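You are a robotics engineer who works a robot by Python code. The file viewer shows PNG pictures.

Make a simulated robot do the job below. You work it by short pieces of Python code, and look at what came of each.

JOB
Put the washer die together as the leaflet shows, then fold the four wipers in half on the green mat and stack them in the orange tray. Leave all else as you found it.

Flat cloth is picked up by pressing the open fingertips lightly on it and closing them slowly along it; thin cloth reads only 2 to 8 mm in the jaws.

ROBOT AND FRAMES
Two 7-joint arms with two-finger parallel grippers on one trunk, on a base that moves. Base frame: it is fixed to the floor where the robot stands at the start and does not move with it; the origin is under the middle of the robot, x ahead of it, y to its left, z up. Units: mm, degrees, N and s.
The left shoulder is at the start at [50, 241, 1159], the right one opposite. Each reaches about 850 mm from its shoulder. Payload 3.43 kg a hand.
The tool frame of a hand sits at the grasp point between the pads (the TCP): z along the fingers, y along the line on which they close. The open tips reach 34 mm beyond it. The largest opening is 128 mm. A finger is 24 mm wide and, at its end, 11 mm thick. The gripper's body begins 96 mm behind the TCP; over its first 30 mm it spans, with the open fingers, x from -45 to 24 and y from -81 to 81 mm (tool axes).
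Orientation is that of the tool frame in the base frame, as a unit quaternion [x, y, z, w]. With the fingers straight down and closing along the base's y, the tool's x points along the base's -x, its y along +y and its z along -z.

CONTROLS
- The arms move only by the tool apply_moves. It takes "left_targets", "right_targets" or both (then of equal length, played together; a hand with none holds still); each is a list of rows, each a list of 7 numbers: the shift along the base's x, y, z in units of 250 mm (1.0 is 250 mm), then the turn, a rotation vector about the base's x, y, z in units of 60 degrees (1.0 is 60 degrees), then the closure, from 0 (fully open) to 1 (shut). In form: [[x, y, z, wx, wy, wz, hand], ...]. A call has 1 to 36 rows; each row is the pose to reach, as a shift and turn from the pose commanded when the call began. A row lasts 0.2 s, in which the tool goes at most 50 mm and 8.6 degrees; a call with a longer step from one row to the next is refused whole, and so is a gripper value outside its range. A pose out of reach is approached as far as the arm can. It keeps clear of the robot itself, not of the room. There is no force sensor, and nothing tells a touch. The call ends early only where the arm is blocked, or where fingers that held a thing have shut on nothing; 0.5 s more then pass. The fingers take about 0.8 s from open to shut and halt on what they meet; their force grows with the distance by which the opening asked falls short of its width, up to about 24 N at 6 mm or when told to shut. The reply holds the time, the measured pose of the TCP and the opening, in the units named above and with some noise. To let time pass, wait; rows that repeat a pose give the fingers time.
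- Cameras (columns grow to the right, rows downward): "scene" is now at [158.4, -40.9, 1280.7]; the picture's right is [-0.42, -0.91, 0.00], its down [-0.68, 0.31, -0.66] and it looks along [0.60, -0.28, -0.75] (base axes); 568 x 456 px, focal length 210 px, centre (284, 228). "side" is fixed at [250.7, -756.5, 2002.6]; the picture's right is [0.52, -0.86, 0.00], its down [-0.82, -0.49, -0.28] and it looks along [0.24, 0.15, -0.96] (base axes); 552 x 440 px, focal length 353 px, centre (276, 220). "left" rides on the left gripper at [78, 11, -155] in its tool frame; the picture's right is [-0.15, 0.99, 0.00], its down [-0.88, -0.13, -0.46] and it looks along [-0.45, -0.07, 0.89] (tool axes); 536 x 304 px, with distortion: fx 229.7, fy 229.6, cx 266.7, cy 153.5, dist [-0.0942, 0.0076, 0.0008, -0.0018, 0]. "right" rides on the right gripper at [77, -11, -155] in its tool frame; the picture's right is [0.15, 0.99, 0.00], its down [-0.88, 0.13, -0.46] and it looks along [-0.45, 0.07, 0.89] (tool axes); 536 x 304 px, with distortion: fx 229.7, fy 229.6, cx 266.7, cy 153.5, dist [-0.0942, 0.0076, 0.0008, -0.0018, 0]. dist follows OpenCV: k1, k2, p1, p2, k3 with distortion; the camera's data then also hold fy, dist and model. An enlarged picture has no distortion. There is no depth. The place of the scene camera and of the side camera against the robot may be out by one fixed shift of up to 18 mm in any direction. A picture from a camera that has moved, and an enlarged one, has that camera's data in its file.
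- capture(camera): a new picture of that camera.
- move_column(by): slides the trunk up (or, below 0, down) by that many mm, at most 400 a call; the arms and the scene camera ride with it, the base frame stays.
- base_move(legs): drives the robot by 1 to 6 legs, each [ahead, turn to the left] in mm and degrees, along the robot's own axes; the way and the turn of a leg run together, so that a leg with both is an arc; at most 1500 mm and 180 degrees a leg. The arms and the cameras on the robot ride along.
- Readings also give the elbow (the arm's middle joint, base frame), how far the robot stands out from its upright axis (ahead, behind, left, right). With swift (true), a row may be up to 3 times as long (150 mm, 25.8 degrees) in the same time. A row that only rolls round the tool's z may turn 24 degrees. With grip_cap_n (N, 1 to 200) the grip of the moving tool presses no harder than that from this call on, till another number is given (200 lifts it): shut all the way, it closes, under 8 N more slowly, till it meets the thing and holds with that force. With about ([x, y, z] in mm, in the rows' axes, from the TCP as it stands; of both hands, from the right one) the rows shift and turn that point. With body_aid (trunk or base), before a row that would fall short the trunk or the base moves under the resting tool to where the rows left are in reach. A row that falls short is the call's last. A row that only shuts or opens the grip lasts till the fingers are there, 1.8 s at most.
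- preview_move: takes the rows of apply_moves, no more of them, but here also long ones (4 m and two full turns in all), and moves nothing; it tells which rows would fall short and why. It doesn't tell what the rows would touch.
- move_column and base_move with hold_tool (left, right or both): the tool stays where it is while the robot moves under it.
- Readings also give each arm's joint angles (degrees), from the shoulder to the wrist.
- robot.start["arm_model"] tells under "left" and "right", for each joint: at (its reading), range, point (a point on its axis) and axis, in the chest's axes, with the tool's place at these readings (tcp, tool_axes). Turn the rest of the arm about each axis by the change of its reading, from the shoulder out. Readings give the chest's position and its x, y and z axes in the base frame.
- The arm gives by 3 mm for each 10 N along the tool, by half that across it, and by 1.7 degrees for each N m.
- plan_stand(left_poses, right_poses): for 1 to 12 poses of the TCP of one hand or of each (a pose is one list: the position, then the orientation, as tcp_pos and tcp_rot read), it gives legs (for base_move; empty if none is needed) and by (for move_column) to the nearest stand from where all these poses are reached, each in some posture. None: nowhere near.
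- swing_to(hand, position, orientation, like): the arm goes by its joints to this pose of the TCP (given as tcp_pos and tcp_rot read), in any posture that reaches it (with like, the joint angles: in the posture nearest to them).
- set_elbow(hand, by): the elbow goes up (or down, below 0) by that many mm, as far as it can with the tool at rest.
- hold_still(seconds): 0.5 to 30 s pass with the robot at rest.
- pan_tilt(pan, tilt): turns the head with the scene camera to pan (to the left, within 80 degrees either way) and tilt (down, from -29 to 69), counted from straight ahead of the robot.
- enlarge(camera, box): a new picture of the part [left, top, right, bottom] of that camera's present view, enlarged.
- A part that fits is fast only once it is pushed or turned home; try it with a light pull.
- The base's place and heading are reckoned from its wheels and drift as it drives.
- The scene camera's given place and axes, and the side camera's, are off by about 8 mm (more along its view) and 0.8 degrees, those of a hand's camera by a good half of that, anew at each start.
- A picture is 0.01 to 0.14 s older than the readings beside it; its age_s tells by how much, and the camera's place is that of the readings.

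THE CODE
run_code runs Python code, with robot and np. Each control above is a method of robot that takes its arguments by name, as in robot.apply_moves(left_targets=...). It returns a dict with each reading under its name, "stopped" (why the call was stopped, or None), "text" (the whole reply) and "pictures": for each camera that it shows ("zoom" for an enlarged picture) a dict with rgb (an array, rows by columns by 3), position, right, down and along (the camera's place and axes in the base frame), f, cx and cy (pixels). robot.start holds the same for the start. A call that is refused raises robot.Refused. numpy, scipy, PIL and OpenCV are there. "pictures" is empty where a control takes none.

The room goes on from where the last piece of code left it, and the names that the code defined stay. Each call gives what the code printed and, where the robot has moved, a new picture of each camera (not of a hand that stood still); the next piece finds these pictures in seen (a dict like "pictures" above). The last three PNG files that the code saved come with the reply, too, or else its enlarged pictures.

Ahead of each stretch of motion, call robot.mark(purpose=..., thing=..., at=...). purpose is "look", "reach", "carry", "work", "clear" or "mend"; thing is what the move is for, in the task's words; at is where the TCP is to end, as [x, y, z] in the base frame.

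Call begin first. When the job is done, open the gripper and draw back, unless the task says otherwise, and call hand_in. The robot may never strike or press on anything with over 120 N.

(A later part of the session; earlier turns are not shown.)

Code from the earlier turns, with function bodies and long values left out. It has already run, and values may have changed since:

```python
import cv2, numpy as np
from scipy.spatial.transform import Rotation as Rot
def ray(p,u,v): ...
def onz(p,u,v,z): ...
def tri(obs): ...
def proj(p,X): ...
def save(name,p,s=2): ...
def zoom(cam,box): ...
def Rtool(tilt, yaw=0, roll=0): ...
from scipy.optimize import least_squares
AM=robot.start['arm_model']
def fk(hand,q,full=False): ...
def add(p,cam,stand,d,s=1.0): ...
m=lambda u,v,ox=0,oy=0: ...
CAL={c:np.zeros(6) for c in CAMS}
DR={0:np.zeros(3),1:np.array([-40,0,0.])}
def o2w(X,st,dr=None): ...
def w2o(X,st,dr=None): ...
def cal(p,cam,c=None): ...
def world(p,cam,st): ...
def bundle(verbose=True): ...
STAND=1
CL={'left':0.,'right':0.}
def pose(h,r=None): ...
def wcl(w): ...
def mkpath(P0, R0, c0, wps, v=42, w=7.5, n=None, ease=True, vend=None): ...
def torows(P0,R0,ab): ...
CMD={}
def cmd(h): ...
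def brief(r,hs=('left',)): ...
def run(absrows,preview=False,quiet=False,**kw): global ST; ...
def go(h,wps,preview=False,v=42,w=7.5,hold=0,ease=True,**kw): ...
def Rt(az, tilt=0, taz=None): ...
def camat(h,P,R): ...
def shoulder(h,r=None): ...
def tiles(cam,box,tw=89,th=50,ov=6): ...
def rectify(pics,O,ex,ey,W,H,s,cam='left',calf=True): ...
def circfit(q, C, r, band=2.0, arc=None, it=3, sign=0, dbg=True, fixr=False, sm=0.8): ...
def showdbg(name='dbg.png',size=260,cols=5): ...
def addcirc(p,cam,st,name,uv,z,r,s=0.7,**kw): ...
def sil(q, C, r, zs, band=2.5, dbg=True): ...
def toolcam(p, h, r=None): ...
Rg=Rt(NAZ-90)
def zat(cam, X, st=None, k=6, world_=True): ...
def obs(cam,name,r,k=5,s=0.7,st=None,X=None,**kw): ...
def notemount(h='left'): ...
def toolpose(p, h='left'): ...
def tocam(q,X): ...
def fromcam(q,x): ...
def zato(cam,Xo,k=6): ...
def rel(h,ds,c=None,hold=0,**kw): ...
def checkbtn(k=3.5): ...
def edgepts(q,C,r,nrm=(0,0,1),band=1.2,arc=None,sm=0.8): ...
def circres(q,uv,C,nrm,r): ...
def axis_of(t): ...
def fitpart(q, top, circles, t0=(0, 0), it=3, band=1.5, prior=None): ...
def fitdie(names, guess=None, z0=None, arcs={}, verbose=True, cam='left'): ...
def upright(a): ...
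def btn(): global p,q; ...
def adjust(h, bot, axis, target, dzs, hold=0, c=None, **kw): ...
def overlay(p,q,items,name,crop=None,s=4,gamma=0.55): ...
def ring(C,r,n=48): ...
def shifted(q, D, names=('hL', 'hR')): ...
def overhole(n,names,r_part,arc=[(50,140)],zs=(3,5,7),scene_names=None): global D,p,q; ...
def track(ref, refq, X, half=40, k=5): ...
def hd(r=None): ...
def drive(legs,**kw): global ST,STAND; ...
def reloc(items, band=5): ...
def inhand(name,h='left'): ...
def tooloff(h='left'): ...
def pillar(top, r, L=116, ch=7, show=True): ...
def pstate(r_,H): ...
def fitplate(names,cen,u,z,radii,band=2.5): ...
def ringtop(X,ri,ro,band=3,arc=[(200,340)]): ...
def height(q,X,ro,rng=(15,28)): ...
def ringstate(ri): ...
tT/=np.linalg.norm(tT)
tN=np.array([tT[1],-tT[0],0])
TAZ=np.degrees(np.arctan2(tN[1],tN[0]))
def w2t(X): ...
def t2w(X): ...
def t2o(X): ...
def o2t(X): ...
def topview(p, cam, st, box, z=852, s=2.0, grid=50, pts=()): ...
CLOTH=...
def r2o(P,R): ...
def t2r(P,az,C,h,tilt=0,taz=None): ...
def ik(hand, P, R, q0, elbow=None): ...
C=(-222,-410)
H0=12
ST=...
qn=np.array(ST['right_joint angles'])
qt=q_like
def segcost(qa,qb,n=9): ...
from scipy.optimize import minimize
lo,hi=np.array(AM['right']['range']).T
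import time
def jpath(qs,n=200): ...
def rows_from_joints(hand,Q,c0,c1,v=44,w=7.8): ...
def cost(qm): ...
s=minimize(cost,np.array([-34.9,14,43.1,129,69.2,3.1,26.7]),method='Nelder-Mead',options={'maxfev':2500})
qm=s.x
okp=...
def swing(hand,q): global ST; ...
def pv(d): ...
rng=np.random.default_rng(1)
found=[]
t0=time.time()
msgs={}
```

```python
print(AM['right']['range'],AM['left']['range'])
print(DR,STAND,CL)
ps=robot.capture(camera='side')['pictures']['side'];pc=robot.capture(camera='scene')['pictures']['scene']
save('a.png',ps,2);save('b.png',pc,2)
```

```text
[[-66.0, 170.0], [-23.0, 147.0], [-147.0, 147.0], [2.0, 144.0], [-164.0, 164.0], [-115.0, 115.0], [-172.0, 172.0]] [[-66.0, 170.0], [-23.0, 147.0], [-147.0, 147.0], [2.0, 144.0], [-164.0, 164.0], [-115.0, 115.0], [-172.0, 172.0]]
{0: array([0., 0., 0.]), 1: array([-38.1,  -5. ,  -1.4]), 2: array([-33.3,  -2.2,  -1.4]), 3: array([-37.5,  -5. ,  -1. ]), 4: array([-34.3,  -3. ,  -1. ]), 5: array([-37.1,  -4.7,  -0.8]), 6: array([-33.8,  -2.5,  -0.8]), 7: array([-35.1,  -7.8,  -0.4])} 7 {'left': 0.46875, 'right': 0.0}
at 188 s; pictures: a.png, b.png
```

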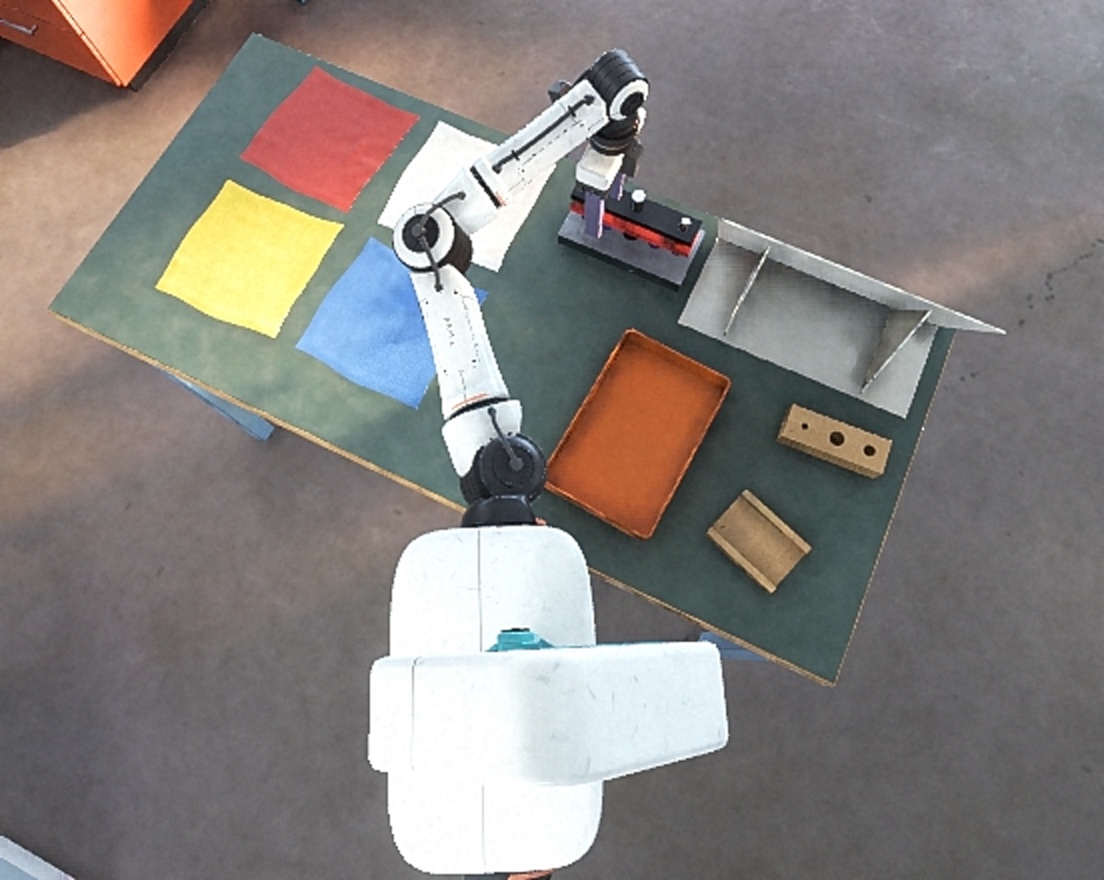

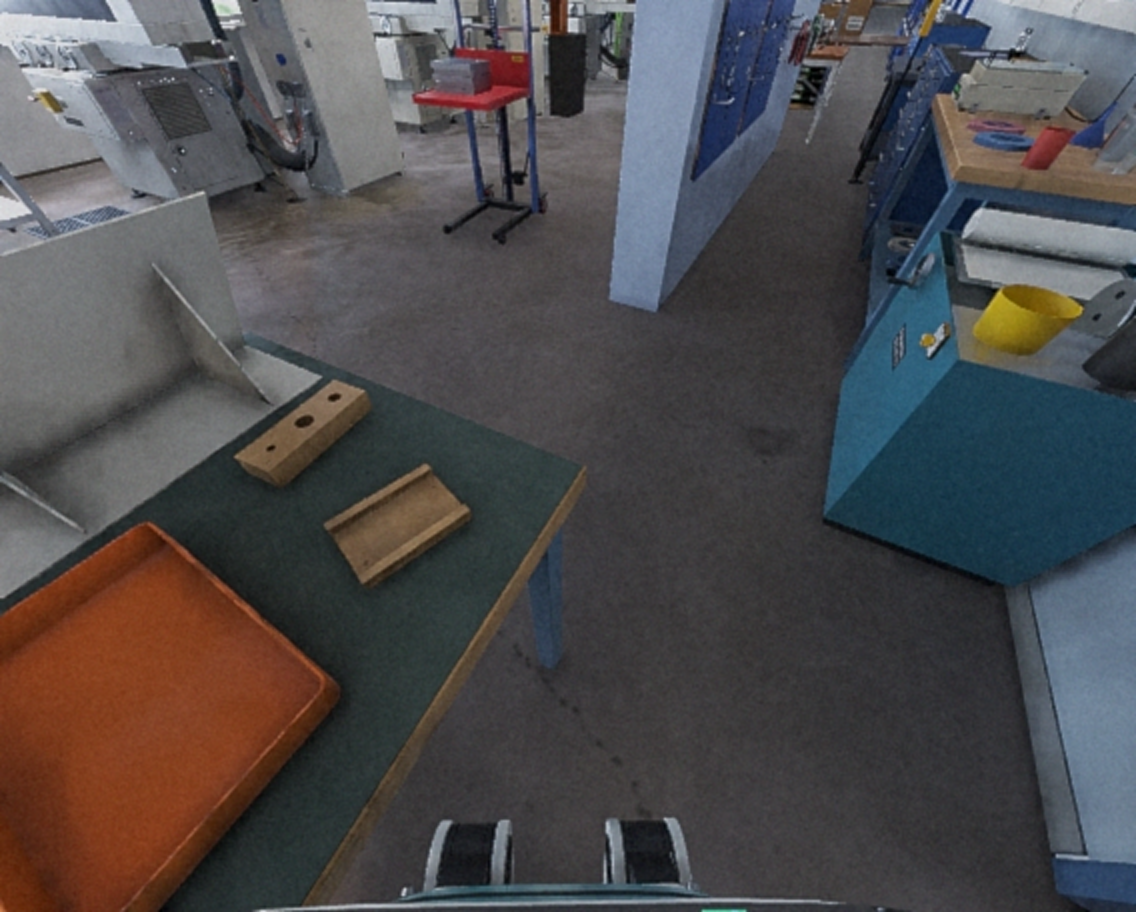

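```python
qn=np.array(ST['right_joint angles']);print(qn,qt,C,H0)
P,R=t2r([243,-345,1005],-90,C,H0);print(P)
qf,e,el=ik('right',P,R,np.array([90,14.6,-75,85.7,-91,105,-7]),1200);print(qf.round(),e,el.round())
for t in np.linspace(0,1,11):
    q=qn+(qf-qn)*t;p,T,pts=fk('right',q,True);print(round(t,1),(p+[0,0,1160]).round(),T[:,2].round(2),(pts[3]+[0,0,1160]).round())
```

```text
[124.1  14.4  65.9  92.9  55.8 100.8  62.5] [  90.    14.6  -75.2   85.7   88.8 -104.8   -7.1] (-222, -410) 12
[ 468.4  -33.1 1005. ]
[ 97.  16. -85.  86. -84.  97.  -7.] 1.8109447522712036e-05 [ 351. -307. 1200.]
0.0 [ 169. -602. 1163.] [ 0.  0. -1.] [ 290. -336. 1333.]
0.1 [  79. -576. 1238.] [-0.3 -0.1 -0.9] [ 296. -334. 1325.]
0.2 [  19. -511. 1324.] [-0.6 -0.  -0.8] [ 302. -331. 1317.]
0.3 [  -2. -412. 1401.] [-0.8  0.1 -0.7] [ 309. -327. 1308.]
0.4 [  19. -293. 1451.] [-0.8  0.3 -0.5] [ 316. -323. 1297.]
0.5 [  76. -170. 1460.] [-0.8  0.5 -0.5] [ 324. -319. 1284.]
0.6 [ 157.  -64. 1423.] [-0.6  0.6 -0.5] [ 331. -315. 1270.]
0.7 [ 250.    9. 1343.] [-0.5  0.6 -0.7] [ 337. -311. 1255.]
0.8 [ 338.   39. 1235.] [-0.3  0.5 -0.8] [ 343. -309. 1237.]
0.9 [ 413.   23. 1116.] [-0.1  0.3 -0.9] [ 348. -307. 1219.]
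1.0 [ 468.  -33. 1005.] [ 0.  0. -1.] [ 351. -307. 1200.]
at 188 s; pictures: none, as the robot has not moved
```

```python
def jcost(qs,n=40):
    Q=jpath(qs,n);F=[fk('right',q,True) for q in Q];P=np.array([f[0] for f in F])+[0,0,1163];R=Rot.from_matrix(np.array([f[1] for f in F]))
    ds=np.maximum(np.linalg.norm(np.diff(P,axis=0),axis=1)/44,np.degrees((R[1:]*R[:-1].inv()).magnitude())/7.8)
    lo,hi=np.array(AM['right']['range']).T
    pen=np.maximum(0,Q-(hi-6)).sum()+np.maximum(0,(lo+6)-Q).sum()
    return ds.sum()+0.2*pen,P,R,Q
from scipy.optimize import minimize
cands=[]
for q4 in (35,45,55,65,75):
  for q2 in (15,25,35):
    def mk(x): return np.array([x[0],q2,x[1],q4,x[2],x[3],x[4]])
    s=minimize(lambda x:jcost([qn,mk(x),qf],24)[0],[50,0,0,80,25],method='Nelder-Mead',options=dict(maxfev=150,xatol=1,fatol=0.1,initial_simplex=np.vstack([[50,0,0,80,25],np.array([50,0,0,80,25])+15*np.eye(5)])))
    qm_=mk(s.x);c,P,R,Q=jcost([qn,qm_,qf],35)
    ab=[(*r2o(p,r),0.3) for p,r in zip(P[1:],R[1:])]
    t=pv({'right':ab})
    print(qm_.round(),round(c,1),'zmin',P[:,2].min().round(),'mid',P[17].round(),t[:170].replace('\n',' '))
    cands.append((c,qm_,t))
```

```text
[114.  15. -24.  35. -25. 109.   0.] 34.0 zmin 1008.0 mid [ 344. -143. 1553.] every row is in reach
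[113.  25. -34.  35. -31. 109. -16.] 34.1 zmin 1008.0 mid [ 411. -176. 1506.] every row is in reach
[117.  35. -36.  35. -15. 108. -22.] 34.7 zmin 1008.0 mid [ 348. -271. 1559.] every row is in reach
[111.  15. -29.  45. -26. 109.  -8.] 32.8 zmin 1008.0 mid [ 334. -104. 1507.] every row is in reach
[110.  25. -30.  45. -30. 109. -11.] 32.8 zmin 1008.0 mid [ 370. -163. 1499.] every row is in reach
[112.  35. -37.  45. -15. 109. -18.] 33.1 zmin 1008.0 mid [ 345. -238. 1516.] every row is in reach
[107.  15. -24.  55. -29. 109.  -4.] 31.6 zmin 1008.0 mid [ 312. -102. 1483.] every row is in reach
[108.  25. -25.  55. -25. 109. -10.] 31.6 zmin 1008.0 mid [ 311. -166. 1499.] every row is in reach
[108.  35. -30.  55. -23. 109. -25.] 31.7 zmin 1008.0 mid [ 328. -218. 1490.] every row is in reach
[103.  15. -21.  65. -23. 109.  10.] 30.4 zmin 1008.0 mid [ 260. -120. 1470.] every row is in reach
[102.  25. -15.  65. -33. 109.  -3.] 30.6 zmin 1008.0 mid [ 301. -174. 1475.] every row is in reach
[103.  35. -26.  65. -30. 109. -16.] 30.4 zmin 1008.0 mid [ 323. -195. 1452.] every row is in reach
[ 99.  15. -20.  75. -23. 109.  13.] 29.0 zmin 1008.0 mid [ 237. -117. 1434.] every row is in reach
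[101.  25. -23.  75. -26. 109.  -3.] 29.0 zmin 1008.0 mid [ 265. -142. 1429.] every row is in reach
[100.  35. -18.  75.  -9. 109.  -5.] 29.2 zmin 1008.0 mid [ 213. -242. 1459.] every row is in reach
at 188 s; pictures: scene, side
```

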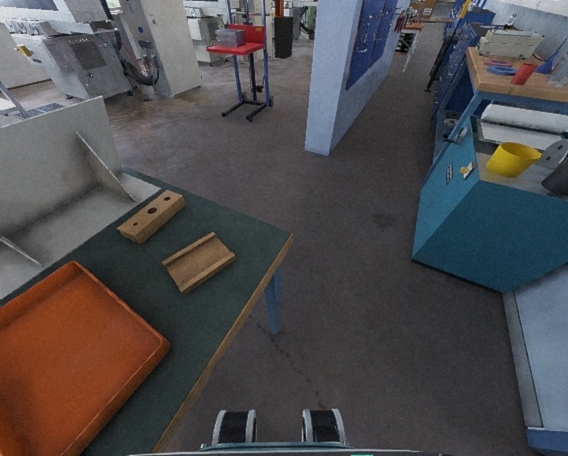

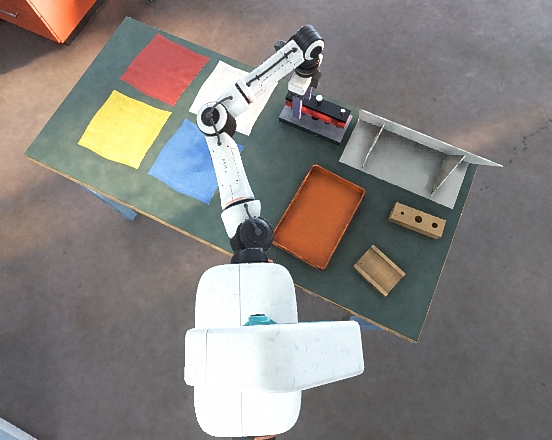

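```python
def jcost2(qs,n=24):
    c,P,R,Q=jcost(qs,n);return c+0.03*max(0,P[:,2].max()-1300)+0.05*max(0,330-P[len(P)//2:,0].min())
best=[]
for q4 in (55,70,85):
    def mk(x): return np.array([x[0],x[5],x[1],q4,x[2],x[3],x[4]])
    x0=np.array([80,-15,-20,100,0,25.])
    s=minimize(lambda x:jcost2([qn,mk(x),qf]),x0,method='Nelder-Mead',options=dict(maxfev=250,xatol=1,fatol=0.1,initial_simplex=np.vstack([x0,x0-12*np.eye(6)])))
    qm_=mk(s.x);c,P,R,Q=jcost([qn,qm_,qf],21)
    ab=[(*r2o(p,r),0.3) for p,r in zip(P[1:],R[1:])]
    HT=-50
    test=[([244,-344,885],-90,H0),([244,-344,1010],-90,H0),([125,-344,885],-90,H0),([125,-344,1040],-90,H0),([140,-655,1040],-184,HT),([140,-655,1010],-184,HT),([140,-785,890],-184,HT),([140,-785,1010],-184,HT),([244,-344,1005],-90,H0),([425,-344,885],-90,H0)]
    ab2=[(*r2o(*t2r(p,az,C,h)),0.3) for p,az,h in test]
    t=pv({'right':ab+ab2})
    print(qm_.round(),round(c,1),'z',P[:,2].min().round(),P[:,2].max().round(),'mid',P[10].round(),t[:600].replace('\n',' '))
    best.append(qm_)
q=qf
for p,az,h in test:
    P_,R_=t2r(p,az,C,h);q,e,el=ik('right',P_,R_,qf,1200);print(p,P_.round(),q.round(),round(e,1),el.round())
```

```text
[106.  30. -28.  55. -26. 109. -10.] 31.6 z 1008.0 1540.0 mid [ 342. -188. 1479.] right hand would fall short: row 30 (row 30: the arm is stretched; short by 14.0 mm and 0.0 degrees; no clear posture reaches the last pose from here; it does with the base 100.0 mm ahead and 0.0 to the left; it does with the tool turned by [-6.0, -14.0, 0.0] degrees about the base axes; with body_aid the robot looks for a place from which the rows are in reach)
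[100.  23. -27.  70. -32. 109.  -2.] 29.7 z 1008.0 1493.0 mid [ 314. -112. 1412.] right hand would fall short: row 30 (row 30: the arm is stretched; short by 14.0 mm and 0.0 degrees; no clear posture reaches the last pose from here; it does with the base 100.0 mm ahead and 0.0 to the left; it does with the tool turned by [-6.0, -14.0, 0.0] degrees about the base axes; with body_aid the robot looks for a place from which the rows are in reach)
[ 89.  40. -29.  85. -29. 109.  -8.] 28.3 z 1008.0 1428.0 mid [ 313. -174. 1331.] right hand would fall short: row 30 (row 30: the arm is stretched; short by 14.0 mm and 0.0 degrees; no clear posture reaches the last pose from here; it does with the base 100.0 mm ahead and 0.0 to the left; it does with the tool turned by [-6.0, -14.0, 0.0] degrees about the base axes; with body_aid the robot looks for a place from which the rows are in reach)
[244, -344, 885] [470. -32. 885.] [  99.   14. -109.   87.  -80.   74.   -8.] 0.0 [ 353. -298. 1200.]
[244, -344, 1010] [ 470.  -32. 1010.] [ 97.  16. -84.  85. -84.  98.  -8.] 0.0 [ 351. -305. 1200.]
[125, -344, 885] [353.  -8. 885.] [  99.   14. -106.  110.  -87.   74.   16.] 0.0 [ 353. -298. 1200.]
[125, -344, 1040] [ 353.   -8. 1040.] [ 97.  14. -75. 106. -79. 104.  16.] 0.0 [ 353. -298. 1200.]
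[140, -655, 1040] [ 420.  120. 1040.] [ 97. -11. -76.  67. -89. 105.  33.] 0.0 [ 348. -162. 1200.]
[140, -655, 1010] [ 420.  120. 1010.] [ 97. -10. -82.  69. -86.  99.  34.] 0.0 [ 349. -169. 1200.]
[140, -785, 890] [520.  36. 890.] [  99.   -3. -113.   61.  -70.   74.   13.] 0.0 [ 356. -205. 1200.]
[140, -785, 1010] [ 520.   36. 1010.] [ 97.  -2. -84.  58. -87.  99.  15.] 0.0 [ 357. -212. 1200.]
[244, -344, 1005] [ 470.  -32. 1005.] [ 97.  16. -85.  85. -84.  97.  -8.] 0.0 [ 351. -306. 1200.]
[425, -344, 885] [647. -70. 885.] [  88.  -12. -116.    8.  -65.   84.  -58.] 8.3 [ 348. -157. 1141.]
at 188 s; pictures: scene, side
```

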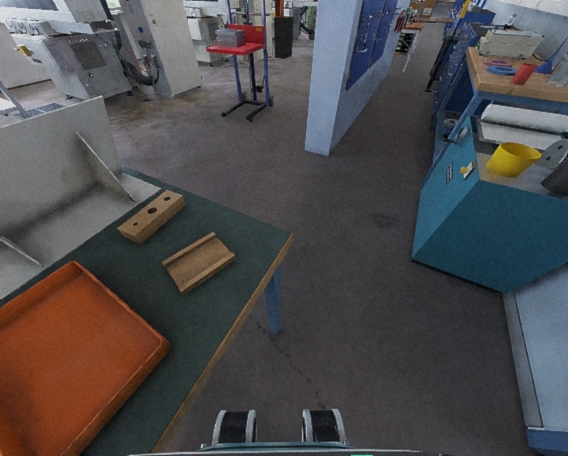

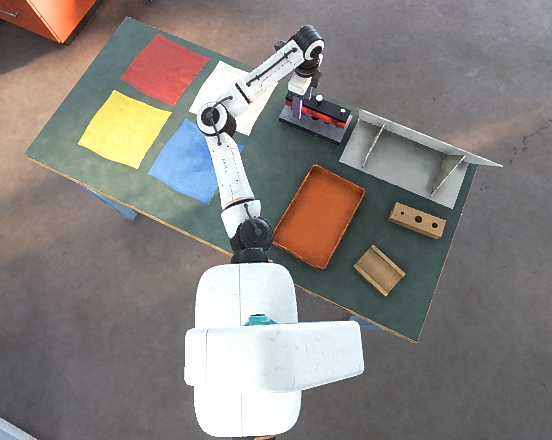

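```python
def standnow():
    b=ST['robot x, y, heading'];p=o2t([b[0],b[1],0]);return p[0],p[1],b[2]+DR[STAND][2]-TAZ
def vlegs(d,s,h):
    d0,s0,h0=standnow();u0=np.array([np.cos(np.radians(h0)),np.sin(np.radians(h0))]);u1=np.array([np.cos(np.radians(h)),np.sin(np.radians(h))])
    L=np.linalg.solve(np.array([u0,u1]).T,[d-d0,s-s0]);return [[float(L[0]),0.],[0.,float(h-h0)],[float(L[1]),0.]]
print(standnow());legs=vlegs(-226,-410,12);print(legs)
robot.mark(purpose='reach',thing='blue wiper',at=[float(v) for v in t2o([250,-156,885])])
r=drive(legs);print(standnow())
```

```text
(np.float64(-222.3484546033312), np.float64(-679.5912848396054), np.float64(-61.628779147627405))
[[-275.6346910019659, 0.0], [0.0, 73.6287791476274], [130.16970403331604, 0.0]]
left [168.8, 316.2, 1053.7] [0.107, 0.994, 0.0, 0.0] w 67.9 q [70.0, 109.5, -55.5, 77.4, 93.2, -106.5, -57.9] elb [-19.0, 97.0, 1203.0]
base [156.5, -412.6, 16.1] chest [157.8, -413.2, 1162.8] stopped None t 194.5
(np.float64(-224.88301623139193), np.float64(-399.72107206705317), np.float64(9.9712208523726))
at 195 s; pictures: scene, right, left, side
```

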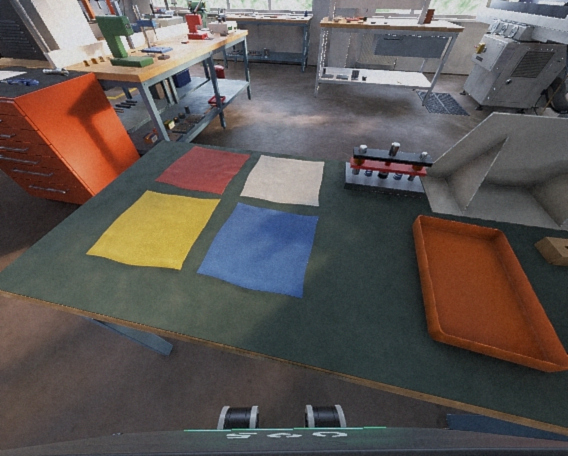

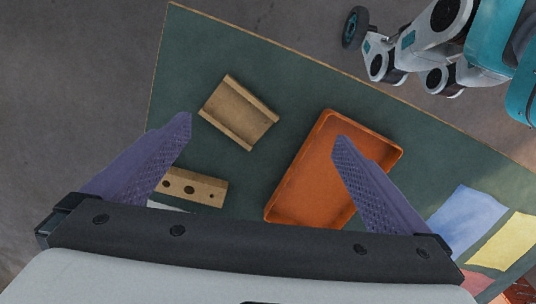

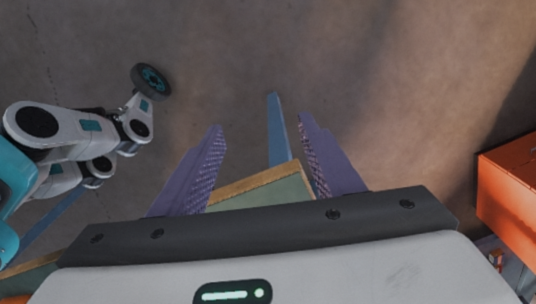

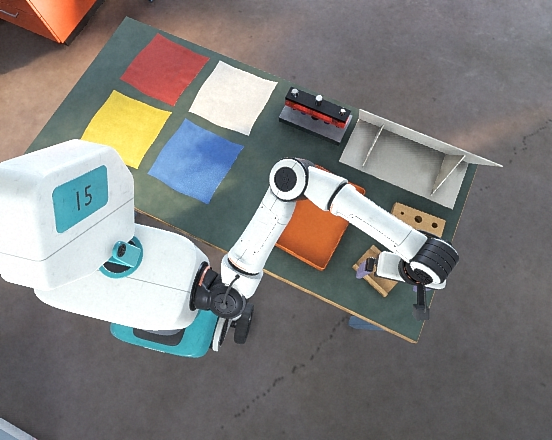

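```python
def tiles(cam,box,z=852,k=3.0,st=None):
    # zoomed tiles that cover a table box
    st=(0 if cam=='side' else STAND) if st is None else st
    p=robot.capture(camera=cam)['pictures'][cam];q=world(p,cam,st);h,w=p['rgb'].shape[:2]
    d0,d1,s0,s1=box;uv=proj(q,t2w([[d0,s0,z],[d0,s1,z],[d1,s0,z],[d1,s1,z]]))
    lo=np.clip(uv.min(0)-3,0,[w,h]);hi=np.clip(uv.max(0)+3,0,[w,h]);bw,bh=w/k,h/k
    nx=int(np.ceil(max(1,(hi[0]-lo[0]-8)/(bw-8))));ny=int(np.ceil(max(1,(hi[1]-lo[1]-8)/(bh-8))))
    xs=np.linspace(lo[0],hi[0]-bw,nx) if nx>1 else [(lo[0]+hi[0]-bw)/2];ys=np.linspace(lo[1],hi[1]-bh,ny) if ny>1 else [(lo[1]+hi[1]-bh)/2]
    out=[]
    for x in xs:
        for y in ys:
            x_=np.clip(x,0,w-bw);y_=np.clip(y,0,h-bh);out.append(zoom(cam,[x_,y_,x_+bw,y_+bh]))
    return out
box=(-30,700,-450,260)
Ts=tiles('side',box);Tc=tiles('scene',box)
allp=[c for v in CLOTH.values() for c in v]
A=topview(Ts,'side',0,box,s=1.2,pts=allp);B=topview(Tc,'scene',STAND,box,s=1.2,pts=allp)
save('a.png',np.hstack([A,B]),1);print(CAL)
```

```text
{'left': array([ 4.6,  3.2, -3.4, -0.4,  0.2,  0.3]), 'right': array([ 2.8,  1.6, -0.3, -0.1,  0.4, -0.7]), 'scene': array([  3.3,   5.1, -10.2,  -0.8,   1. ,   0.1]), 'side': array([ 3.5,  3.2, -2.5, -0.2, -0.3, -0.1])}
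at 195 s; pictures: a.png
```

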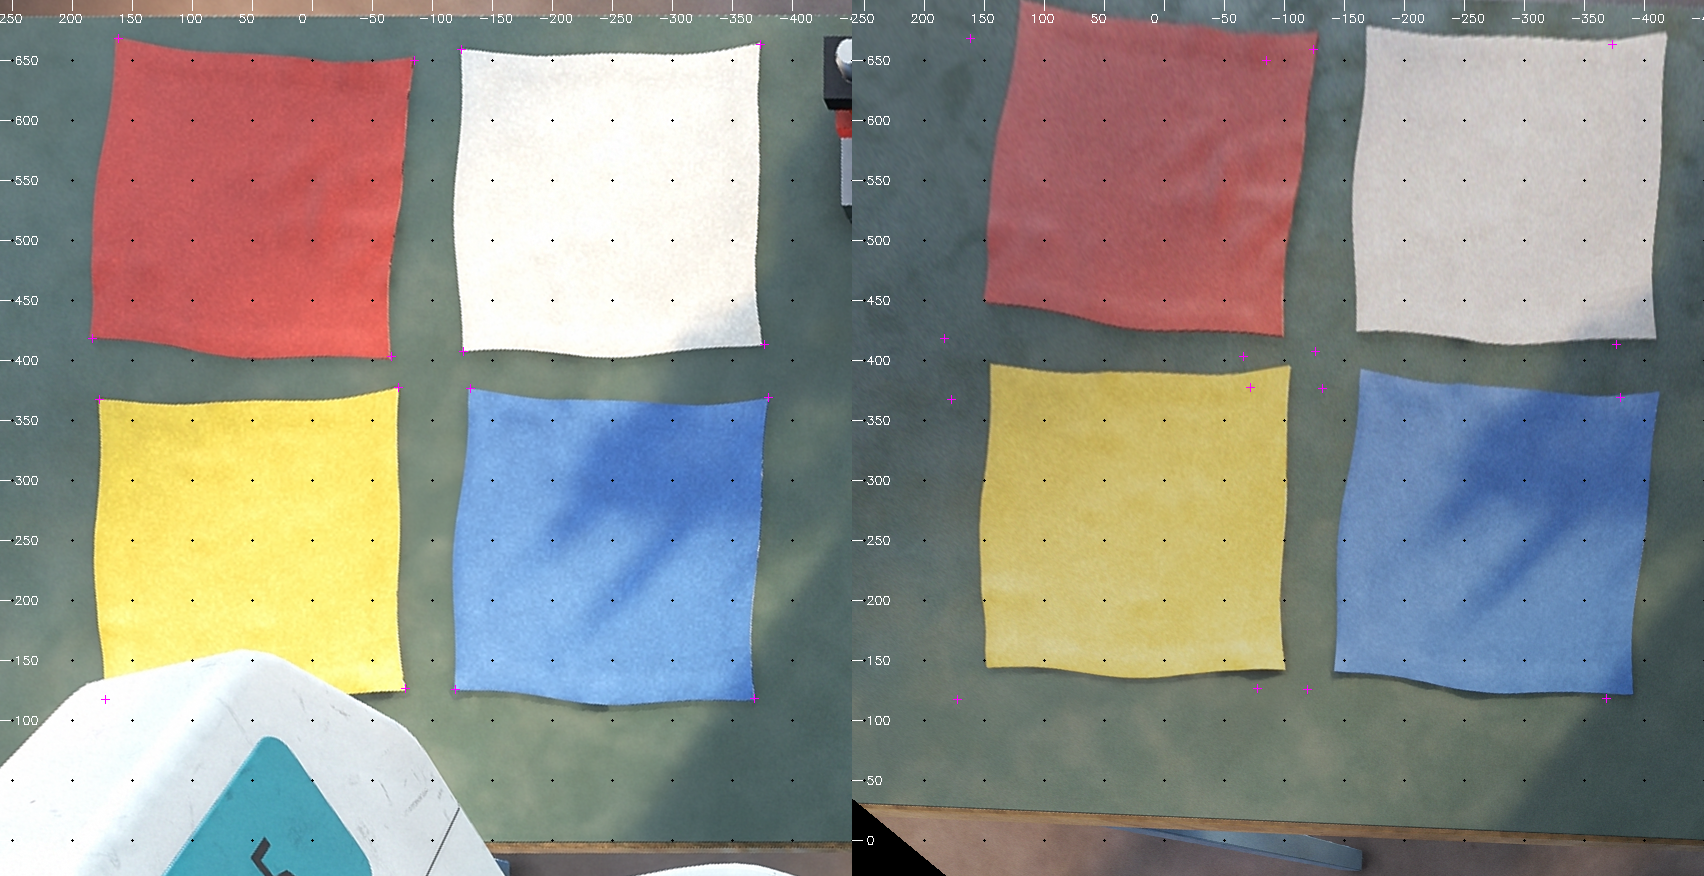

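```python
from scipy.spatial import cKDTree
def flat(ps,cam,st,box,z=852,s=1.5):
    d0,d1,s0,s1=box;return rectify([world(x,cam,st) for x in ps],t2w([d1,s1,z]),-tT,-tN,s1-s0,d1-d0,s,calf=False).copy()
def cmask(im,col):
    f=cv2.GaussianBlur(im,(0,0),1.2).astype(float);r,g,b=f[...,0],f[...,1],f[...,2]
    m={'blue':(b-g>22)&(b-r>40),'yellow':(r-b>45)&(g-b>40)&(r>g-8),'red':(r-g>35)&(r-b>30)&(g-b<18),'white':(r>150)&(g>145)&(b>135)&(abs(r-g)<25)&(r>=g-4),'orange':(r-g>40)&(g-b>14)}[col]
    m=cv2.morphologyEx(m.astype(np.uint8),cv2.MORPH_OPEN,np.ones((5,5),np.uint8));n,l,st_,_=cv2.connectedComponentsWithStats(m)
    return (l==1+np.argmax(st_[1:,4])).astype(np.uint8) if n>1 else m
def cont(im,col,box,s=1.5):
    m=cmask(im,col);c=max(cv2.findContours(m,cv2.RETR_EXTERNAL,cv2.CHAIN_APPROX_NONE)[0],key=len)[:,0].astype(float)
    return np.c_[box[1]-c[:,1]/s,box[3]-c[:,0]/s]
def icp(src,ref,x0=(0,0,0),it=(30,15,8,5,4)):
    T=cKDTree(ref);c=np.array(standnow()[:2]);x=np.array(x0,float)
    def ap(x): a=np.radians(x[2]);return (src-c)@np.array([[np.cos(a),np.sin(a)],[-np.sin(a),np.cos(a)]])+c+x[:2]
    for th in it:
        s=least_squares(lambda x:T.query(ap(x))[0],x,loss='cauchy',f_scale=th/3,x_scale=[1,1,0.1],diff_step=None,method='trf',jac=lambda x:np.stack([(T.query(ap(x+e))[0]-T.query(ap(x-e))[0])/(2*np.abs(e).sum()) for e in np.diag([0.7,0.7,0.07])],1));x=s.x
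    return x,np.median(T.query(ap(x))[0])
def applyfix(x):
    # x: shift (d,s) of the robot's centre and turn about it
    b=np.r_[ST['robot x, y, heading'][:2],0];w=o2w(b,STAND)+x[0]*tN+x[1]*tT
    DR[STAND]=DR[STAND]+[0,0,x[2]];DR[STAND][:2]+=(w-o2w(b,STAND))[:2]
Ia=flat(Ts,'side',0,box);Ib=flat(Tc,'scene',STAND,box)
REF={c:cont(Ia,c,box) for c in('blue','red','yellow')}
src=np.vstack([cont(Ib,c,box)[::4] for c in('blue','red','yellow')])
x,m=icp(src,np.vstack(list(REF.values())),(-5,10,2));print(x,m);applyfix(x);print(DR[STAND],standnow())
B=topview(Tc,'scene',STAND,box,s=1.2,pts=allp);save('a.png',np.hstack([A,B]),1)
```

```text
[-5.4  7.4  2.4] 0.6665501096291342
[-39.3  -0.7   2. ] (np.float64(-230.2773883089237), np.float64(-392.31542557505617), np.float64(12.382185569510977))
at 195 s; pictures: a.png
```

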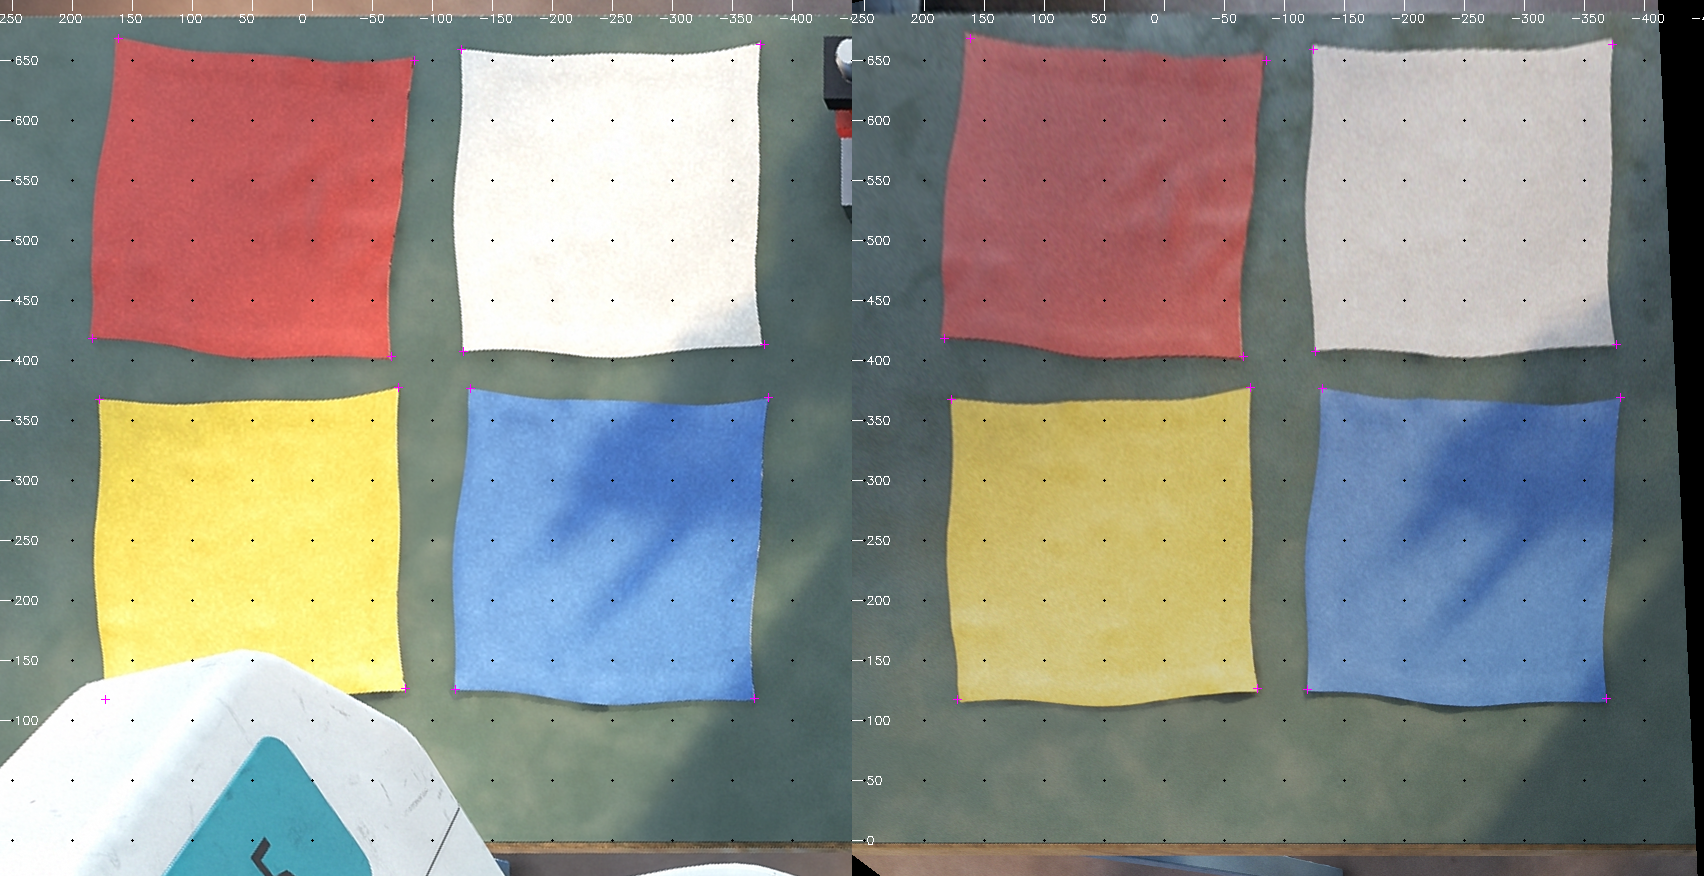

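```python
def TP(P,az,tilt=0,taz=None):
    o=TAZ-DR[STAND][2];return t2o(P),Rt(az+o,tilt,None if taz is None else taz+o)
def o2r(P,R):
    c=np.array(ST['chest position']);hh=np.degrees(np.arctan2(ST['chest axes'][0][1],ST['chest axes'][0][0]));A=Rot.from_euler('z',-hh,degrees=True)
    return A.apply(np.array(P)-np.r_[c[:2],0]),A*R
GL=np.array([249,-150.]);GR=np.array([242,-343.]);AZ=-92.0
W0=50
qn=np.array(ST['right_joint angles'])
Pr,Rr=TP([*GR,950],AZ);qf,e,el=ik('right',*o2r(Pr,Rr),qf,1200);print(qf.round(),e)
qm_=np.array([102,30,-28,62,-28,107,-8.])
abR,PP=rows_from_joints('right',jpath([qn,qm_,qf]),0,wcl(W0));abR[-1]=(Pr,Rr,wcl(W0));print(len(abR));print(PP[::20].round())
Pl,Rl=TP([*GL,950],AZ)
n=len(abR);k=12
abL=[(*cmd('left'),CL['left'])]*k+mkpath(*cmd('left'),CL['left'],[(t2o([150,80,1040]),None,None),(Pl,Rl,wcl(W0))][1:],n=n-k)
print(o2t(cmd('left')[0]))
print(pv({'left':abL,'right':abR}) if n<=36 else 'too long')
```

```text
[ 98.  19. -96.  89. -82.  87.  -6.] 2.1730981368032137e-05
34
[[ 169. -602. 1165.]
 [  64. -581. 1280.]
 [  38. -495. 1413.]
 [ 102. -372. 1505.]
 [ 223. -253. 1515.]
 [ 343. -163. 1450.]
 [ 428. -105. 1343.]
 [ 473.  -71. 1229.]
 [ 489.  -53. 1122.]
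 [ 485.  -47. 1029.]]
[-170.7  334.2 1053.7]
every row is in reach
at 195 s; pictures: scene, side
```

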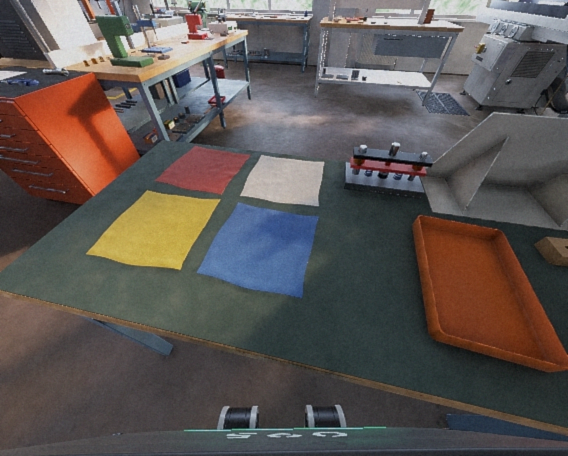

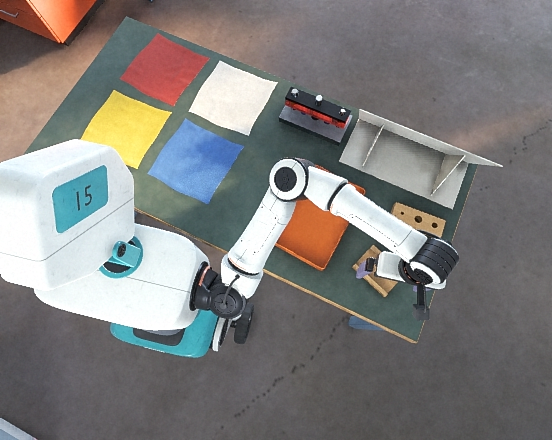

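```python
abL=mkpath(*cmd('left'),CL['left'],[(Pl,Rl,wcl(W0))],n=n)
t=pv({'left':abL,'right':abR});print(t)
if t.startswith('every'):
    robot.mark(purpose='reach',thing='blue wiper',at=[float(v) for v in t2o([*GL,885])])
    r=run({'left':abL,'right':abR})
```

```text
every row is in reach
left [619.2, -138.7, 948.9] [0.696, 0.718, 0.001, 0.001] w 49.9 q [83.1, 27.5, -75.6, 83.9, 82.5, -100.4, -49.3] elb [376.0, 31.0, 1133.0]
right [624.7, -332.8, 950.0] [0.697, 0.718, -0.001, -0.002] w 49.6 q [85.0, 18.8, -79.2, 89.2, -94.7, 99.1, -6.2] elb [582.0, -627.0, 1140.0]
base [157.0, -412.4, 16.1] chest [158.0, -413.1, 1162.6] stopped None t 203.1
["left joints allow a turn about the tool's z of: [120.0, -220.0]", "right joints allow a turn about the tool's z of: [180.0, -160.0]"]
at 203 s; pictures: scene, right, left, side
```

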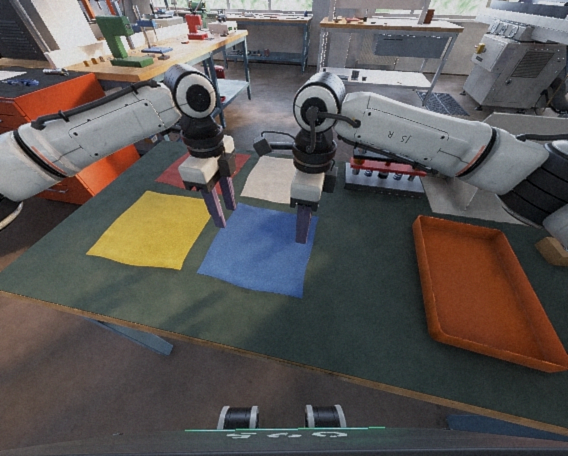

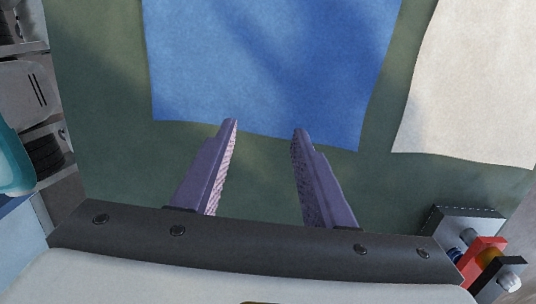

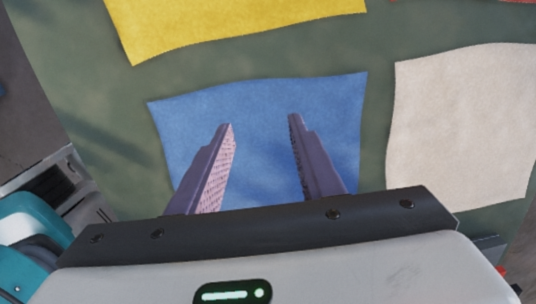

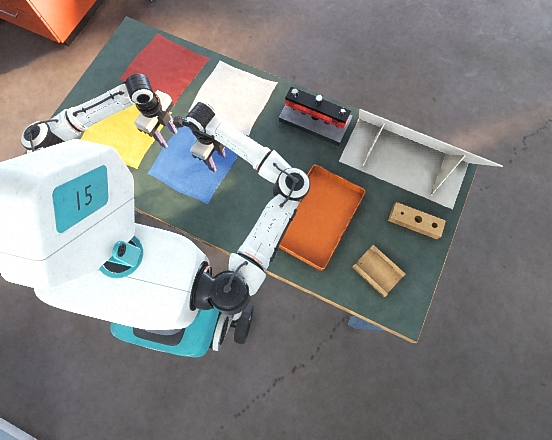

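```python
bx=(80,420,-420,-80)
TL=tiles('left',bx,k=2);TR=tiles('right',bx,k=2)
pts=list(CLOTH['blue'])+[GL,GR]
A=topview(TL,'left',STAND,bx,s=2.2,pts=pts);B=topview(TR,'right',STAND,bx,s=2.2,pts=pts)
save('a.png',np.hstack([A,B]),1);print(tooloff('left'),tooloff('right'))
for h in('left','right'): print((toolpose(robot.capture(camera=h)['pictures'][h],h)[1]*cmd(h)[1].inv()).as_rotvec(degrees=True))
```

```text
[ 0.5  0.4 -1. ] [ 0.4 -1.5  0.2]
[-0.  -0.2  0.1]
[-0.   0.1 -0. ]
at 203 s; pictures: a.png
```

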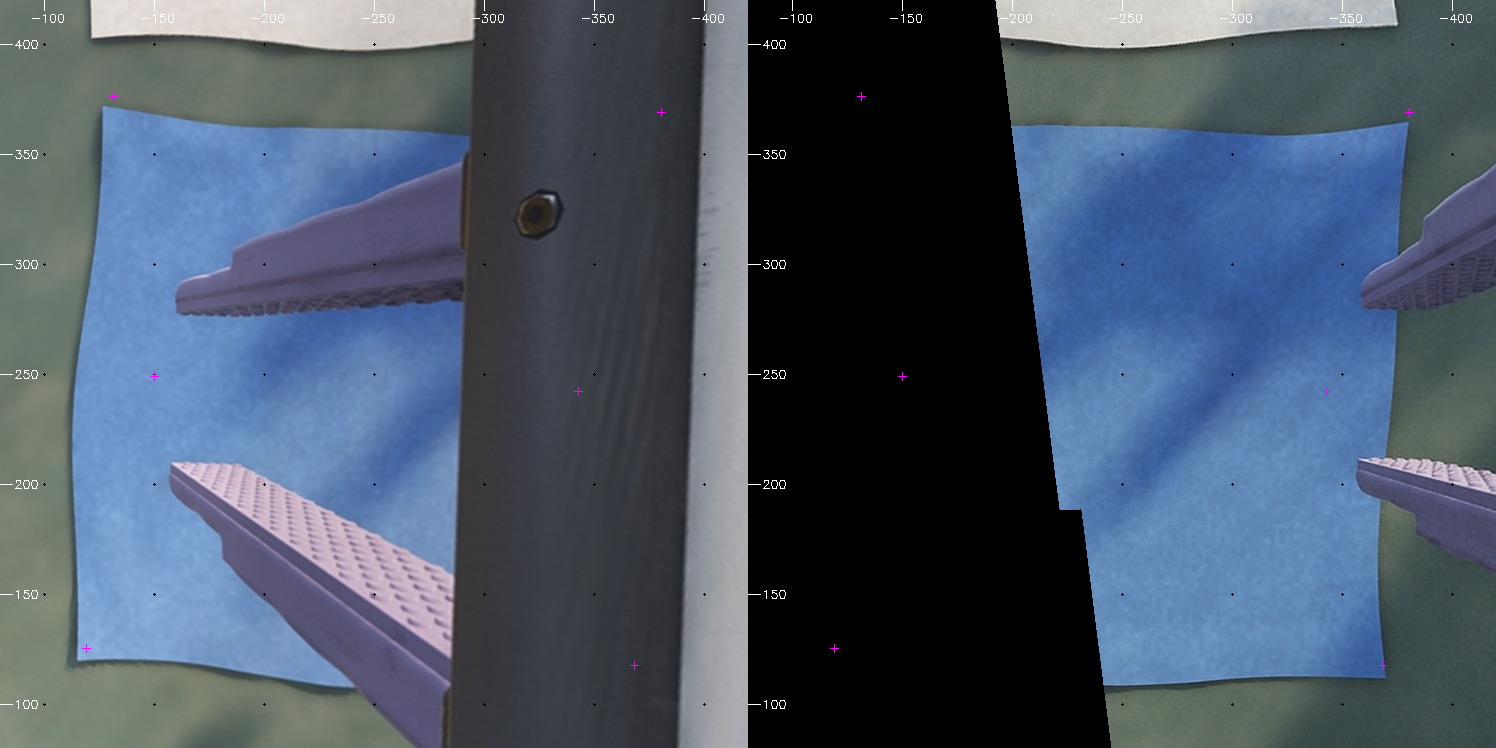

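```python
SCB=np.array([4.5,-3,0]);applyfix(SCB)
def go2(wl,wr,v=42,w=7.5,hold=0,preview=False,n=None,ease=True,quiet=False,**kw):
    if n is None: n=max(len(mkpath(*cmd('left'),CL['left'],wl,v,w,ease=ease)),len(mkpath(*cmd('right'),CL['right'],wr,v,w,ease=ease)))
    a=mkpath(*cmd('left'),CL['left'],wl,v,w,n=n,ease=ease);b=mkpath(*cmd('right'),CL['right'],wr,v,w,n=n,ease=ease)
    return run({'left':a+[a[-1]]*hold,'right':b+[b[-1]]*hold},preview,quiet,**kw)
def offs():
    for h in('left','right'):
        P=toolpose(robot.capture(camera=h)['pictures'][h],h)[0];print(h,'table',o2t(P).round(1),'off',(P-cmd(h)[0]).round(2),'w',ST[h+'_width'])
def down(gl,gr,az,zl,zr,c):
    ab={}
    for h,g,z in(('left',gl,zl),('right',gr,zr)):
        P,R=TP([*g,z+7],az);a=mkpath(*cmd(h),CL[h],[(P,R,c)],n=4);ab[h]=a+[(P-[0,0,4],R,c),(P-[0,0,7],R,c)]
    return run(ab)
r=down(GL,GR,AZ,885.5,885,wcl(W0));offs()
```

```text
left [614.2, -135.9, 885.6] [0.696, 0.718, 0.001, 0.0] w 49.9 q [76.7, 28.7, -77.9, 84.9, 77.7, -94.5, -49.7] elb [367.0, 35.0, 1102.0]
right [620.0, -330.1, 885.5] [0.697, 0.718, 0.0, -0.001] w 49.6 q [79.2, 18.8, -83.2, 89.3, -100.1, 93.1, -6.1] elb [578.0, -628.0, 1109.0]
base [157.0, -412.4, 16.1] chest [157.7, -413.2, 1162.7] stopped None t 204.8
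["left joints allow a turn about the tool's z of: [120.0, -230.0]", "right joints allow a turn about the tool's z of: [180.0, -160.0]"]
left table [ 249.1 -149.6  885.8] off [0.  0.4 0.3] w 49.9
right table [ 242.2 -344.6  885.7] off [ 0.3 -1.6  0.7] w 49.6
at 205 s; pictures: scene, right, left, side
```

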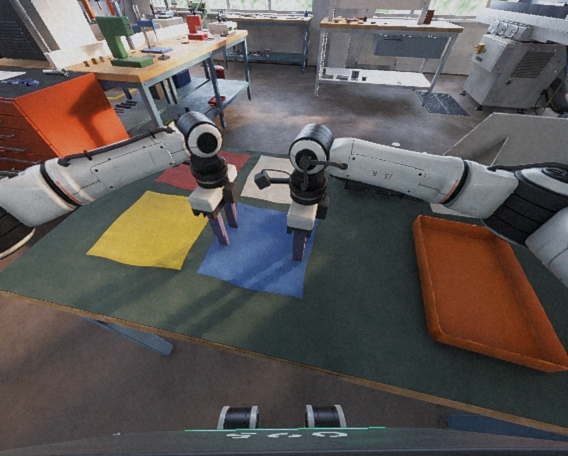

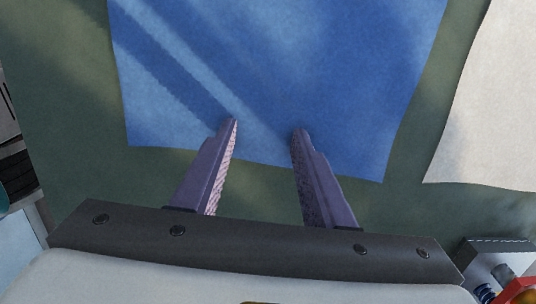

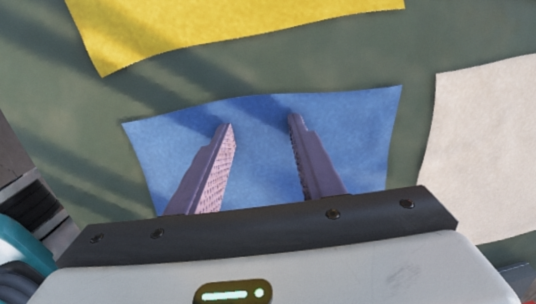

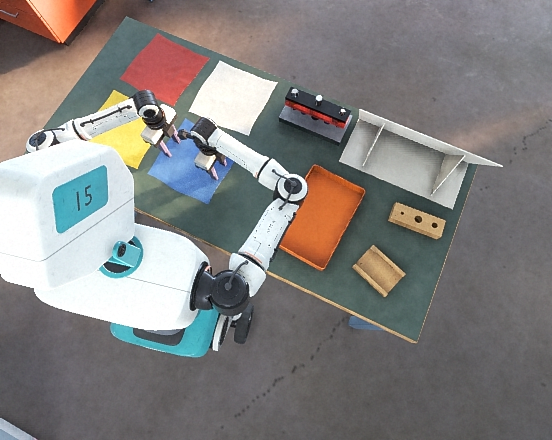

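```python
def pinch(dzl=0,dzr=0,n=7):
    ab={}
    for h,dz in(('left',dzl),('right',dzr)):
        P,R=cmd(h);ab[h]=[(P+[0,0,dz*min(1,(i+1)/2)],R,CL[h]+(1-CL[h])*(i+1)/n) for i in range(n)]
    return run(ab)
robot.mark(purpose='work',thing='blue wiper',at=[float(v) for v in cmd('left')[0]])
r=pinch(-0.2,-0.8);offs()
zl=zoom('left',[150,60,400,202]);zr=zoom('right',[150,60,400,202]);zs=zat('scene',t2w([245,-245,860]),k=4)
save('a.png',np.hstack([zl['rgb'],zr['rgb']]),1.5);save('b.png',zs,1.5)
```

```text
left [613.9, -136.3, 885.7] [0.695, 0.719, -0.002, 0.001] w 2.2 q [76.6, 28.7, -77.7, 84.7, 78.0, -94.5, -49.8] elb [367.0, 35.0, 1102.0]
right [619.6, -329.9, 885.4] [0.696, 0.718, -0.001, 0.001] w 0.0 q [79.3, 18.6, -83.4, 89.3, -100.2, 93.2, -5.9] elb [579.0, -627.0, 1109.0]
base [157.0, -412.4, 16.1] chest [157.6, -413.2, 1162.6] stopped None t 208.2
["left joints allow a turn about the tool's z of: [120.0, -230.0]", "right joints allow a turn about the tool's z of: [180.0, -160.0]"]
left table [ 248.7 -149.7  885.7] off [-0.3  0.3  0.4] w 2.2
right table [ 241.8 -344.2  885.5] off [-0.1 -1.3  1.3] w 0.0
at 208 s; pictures: scene, right, left, side, a.png, b.png
```

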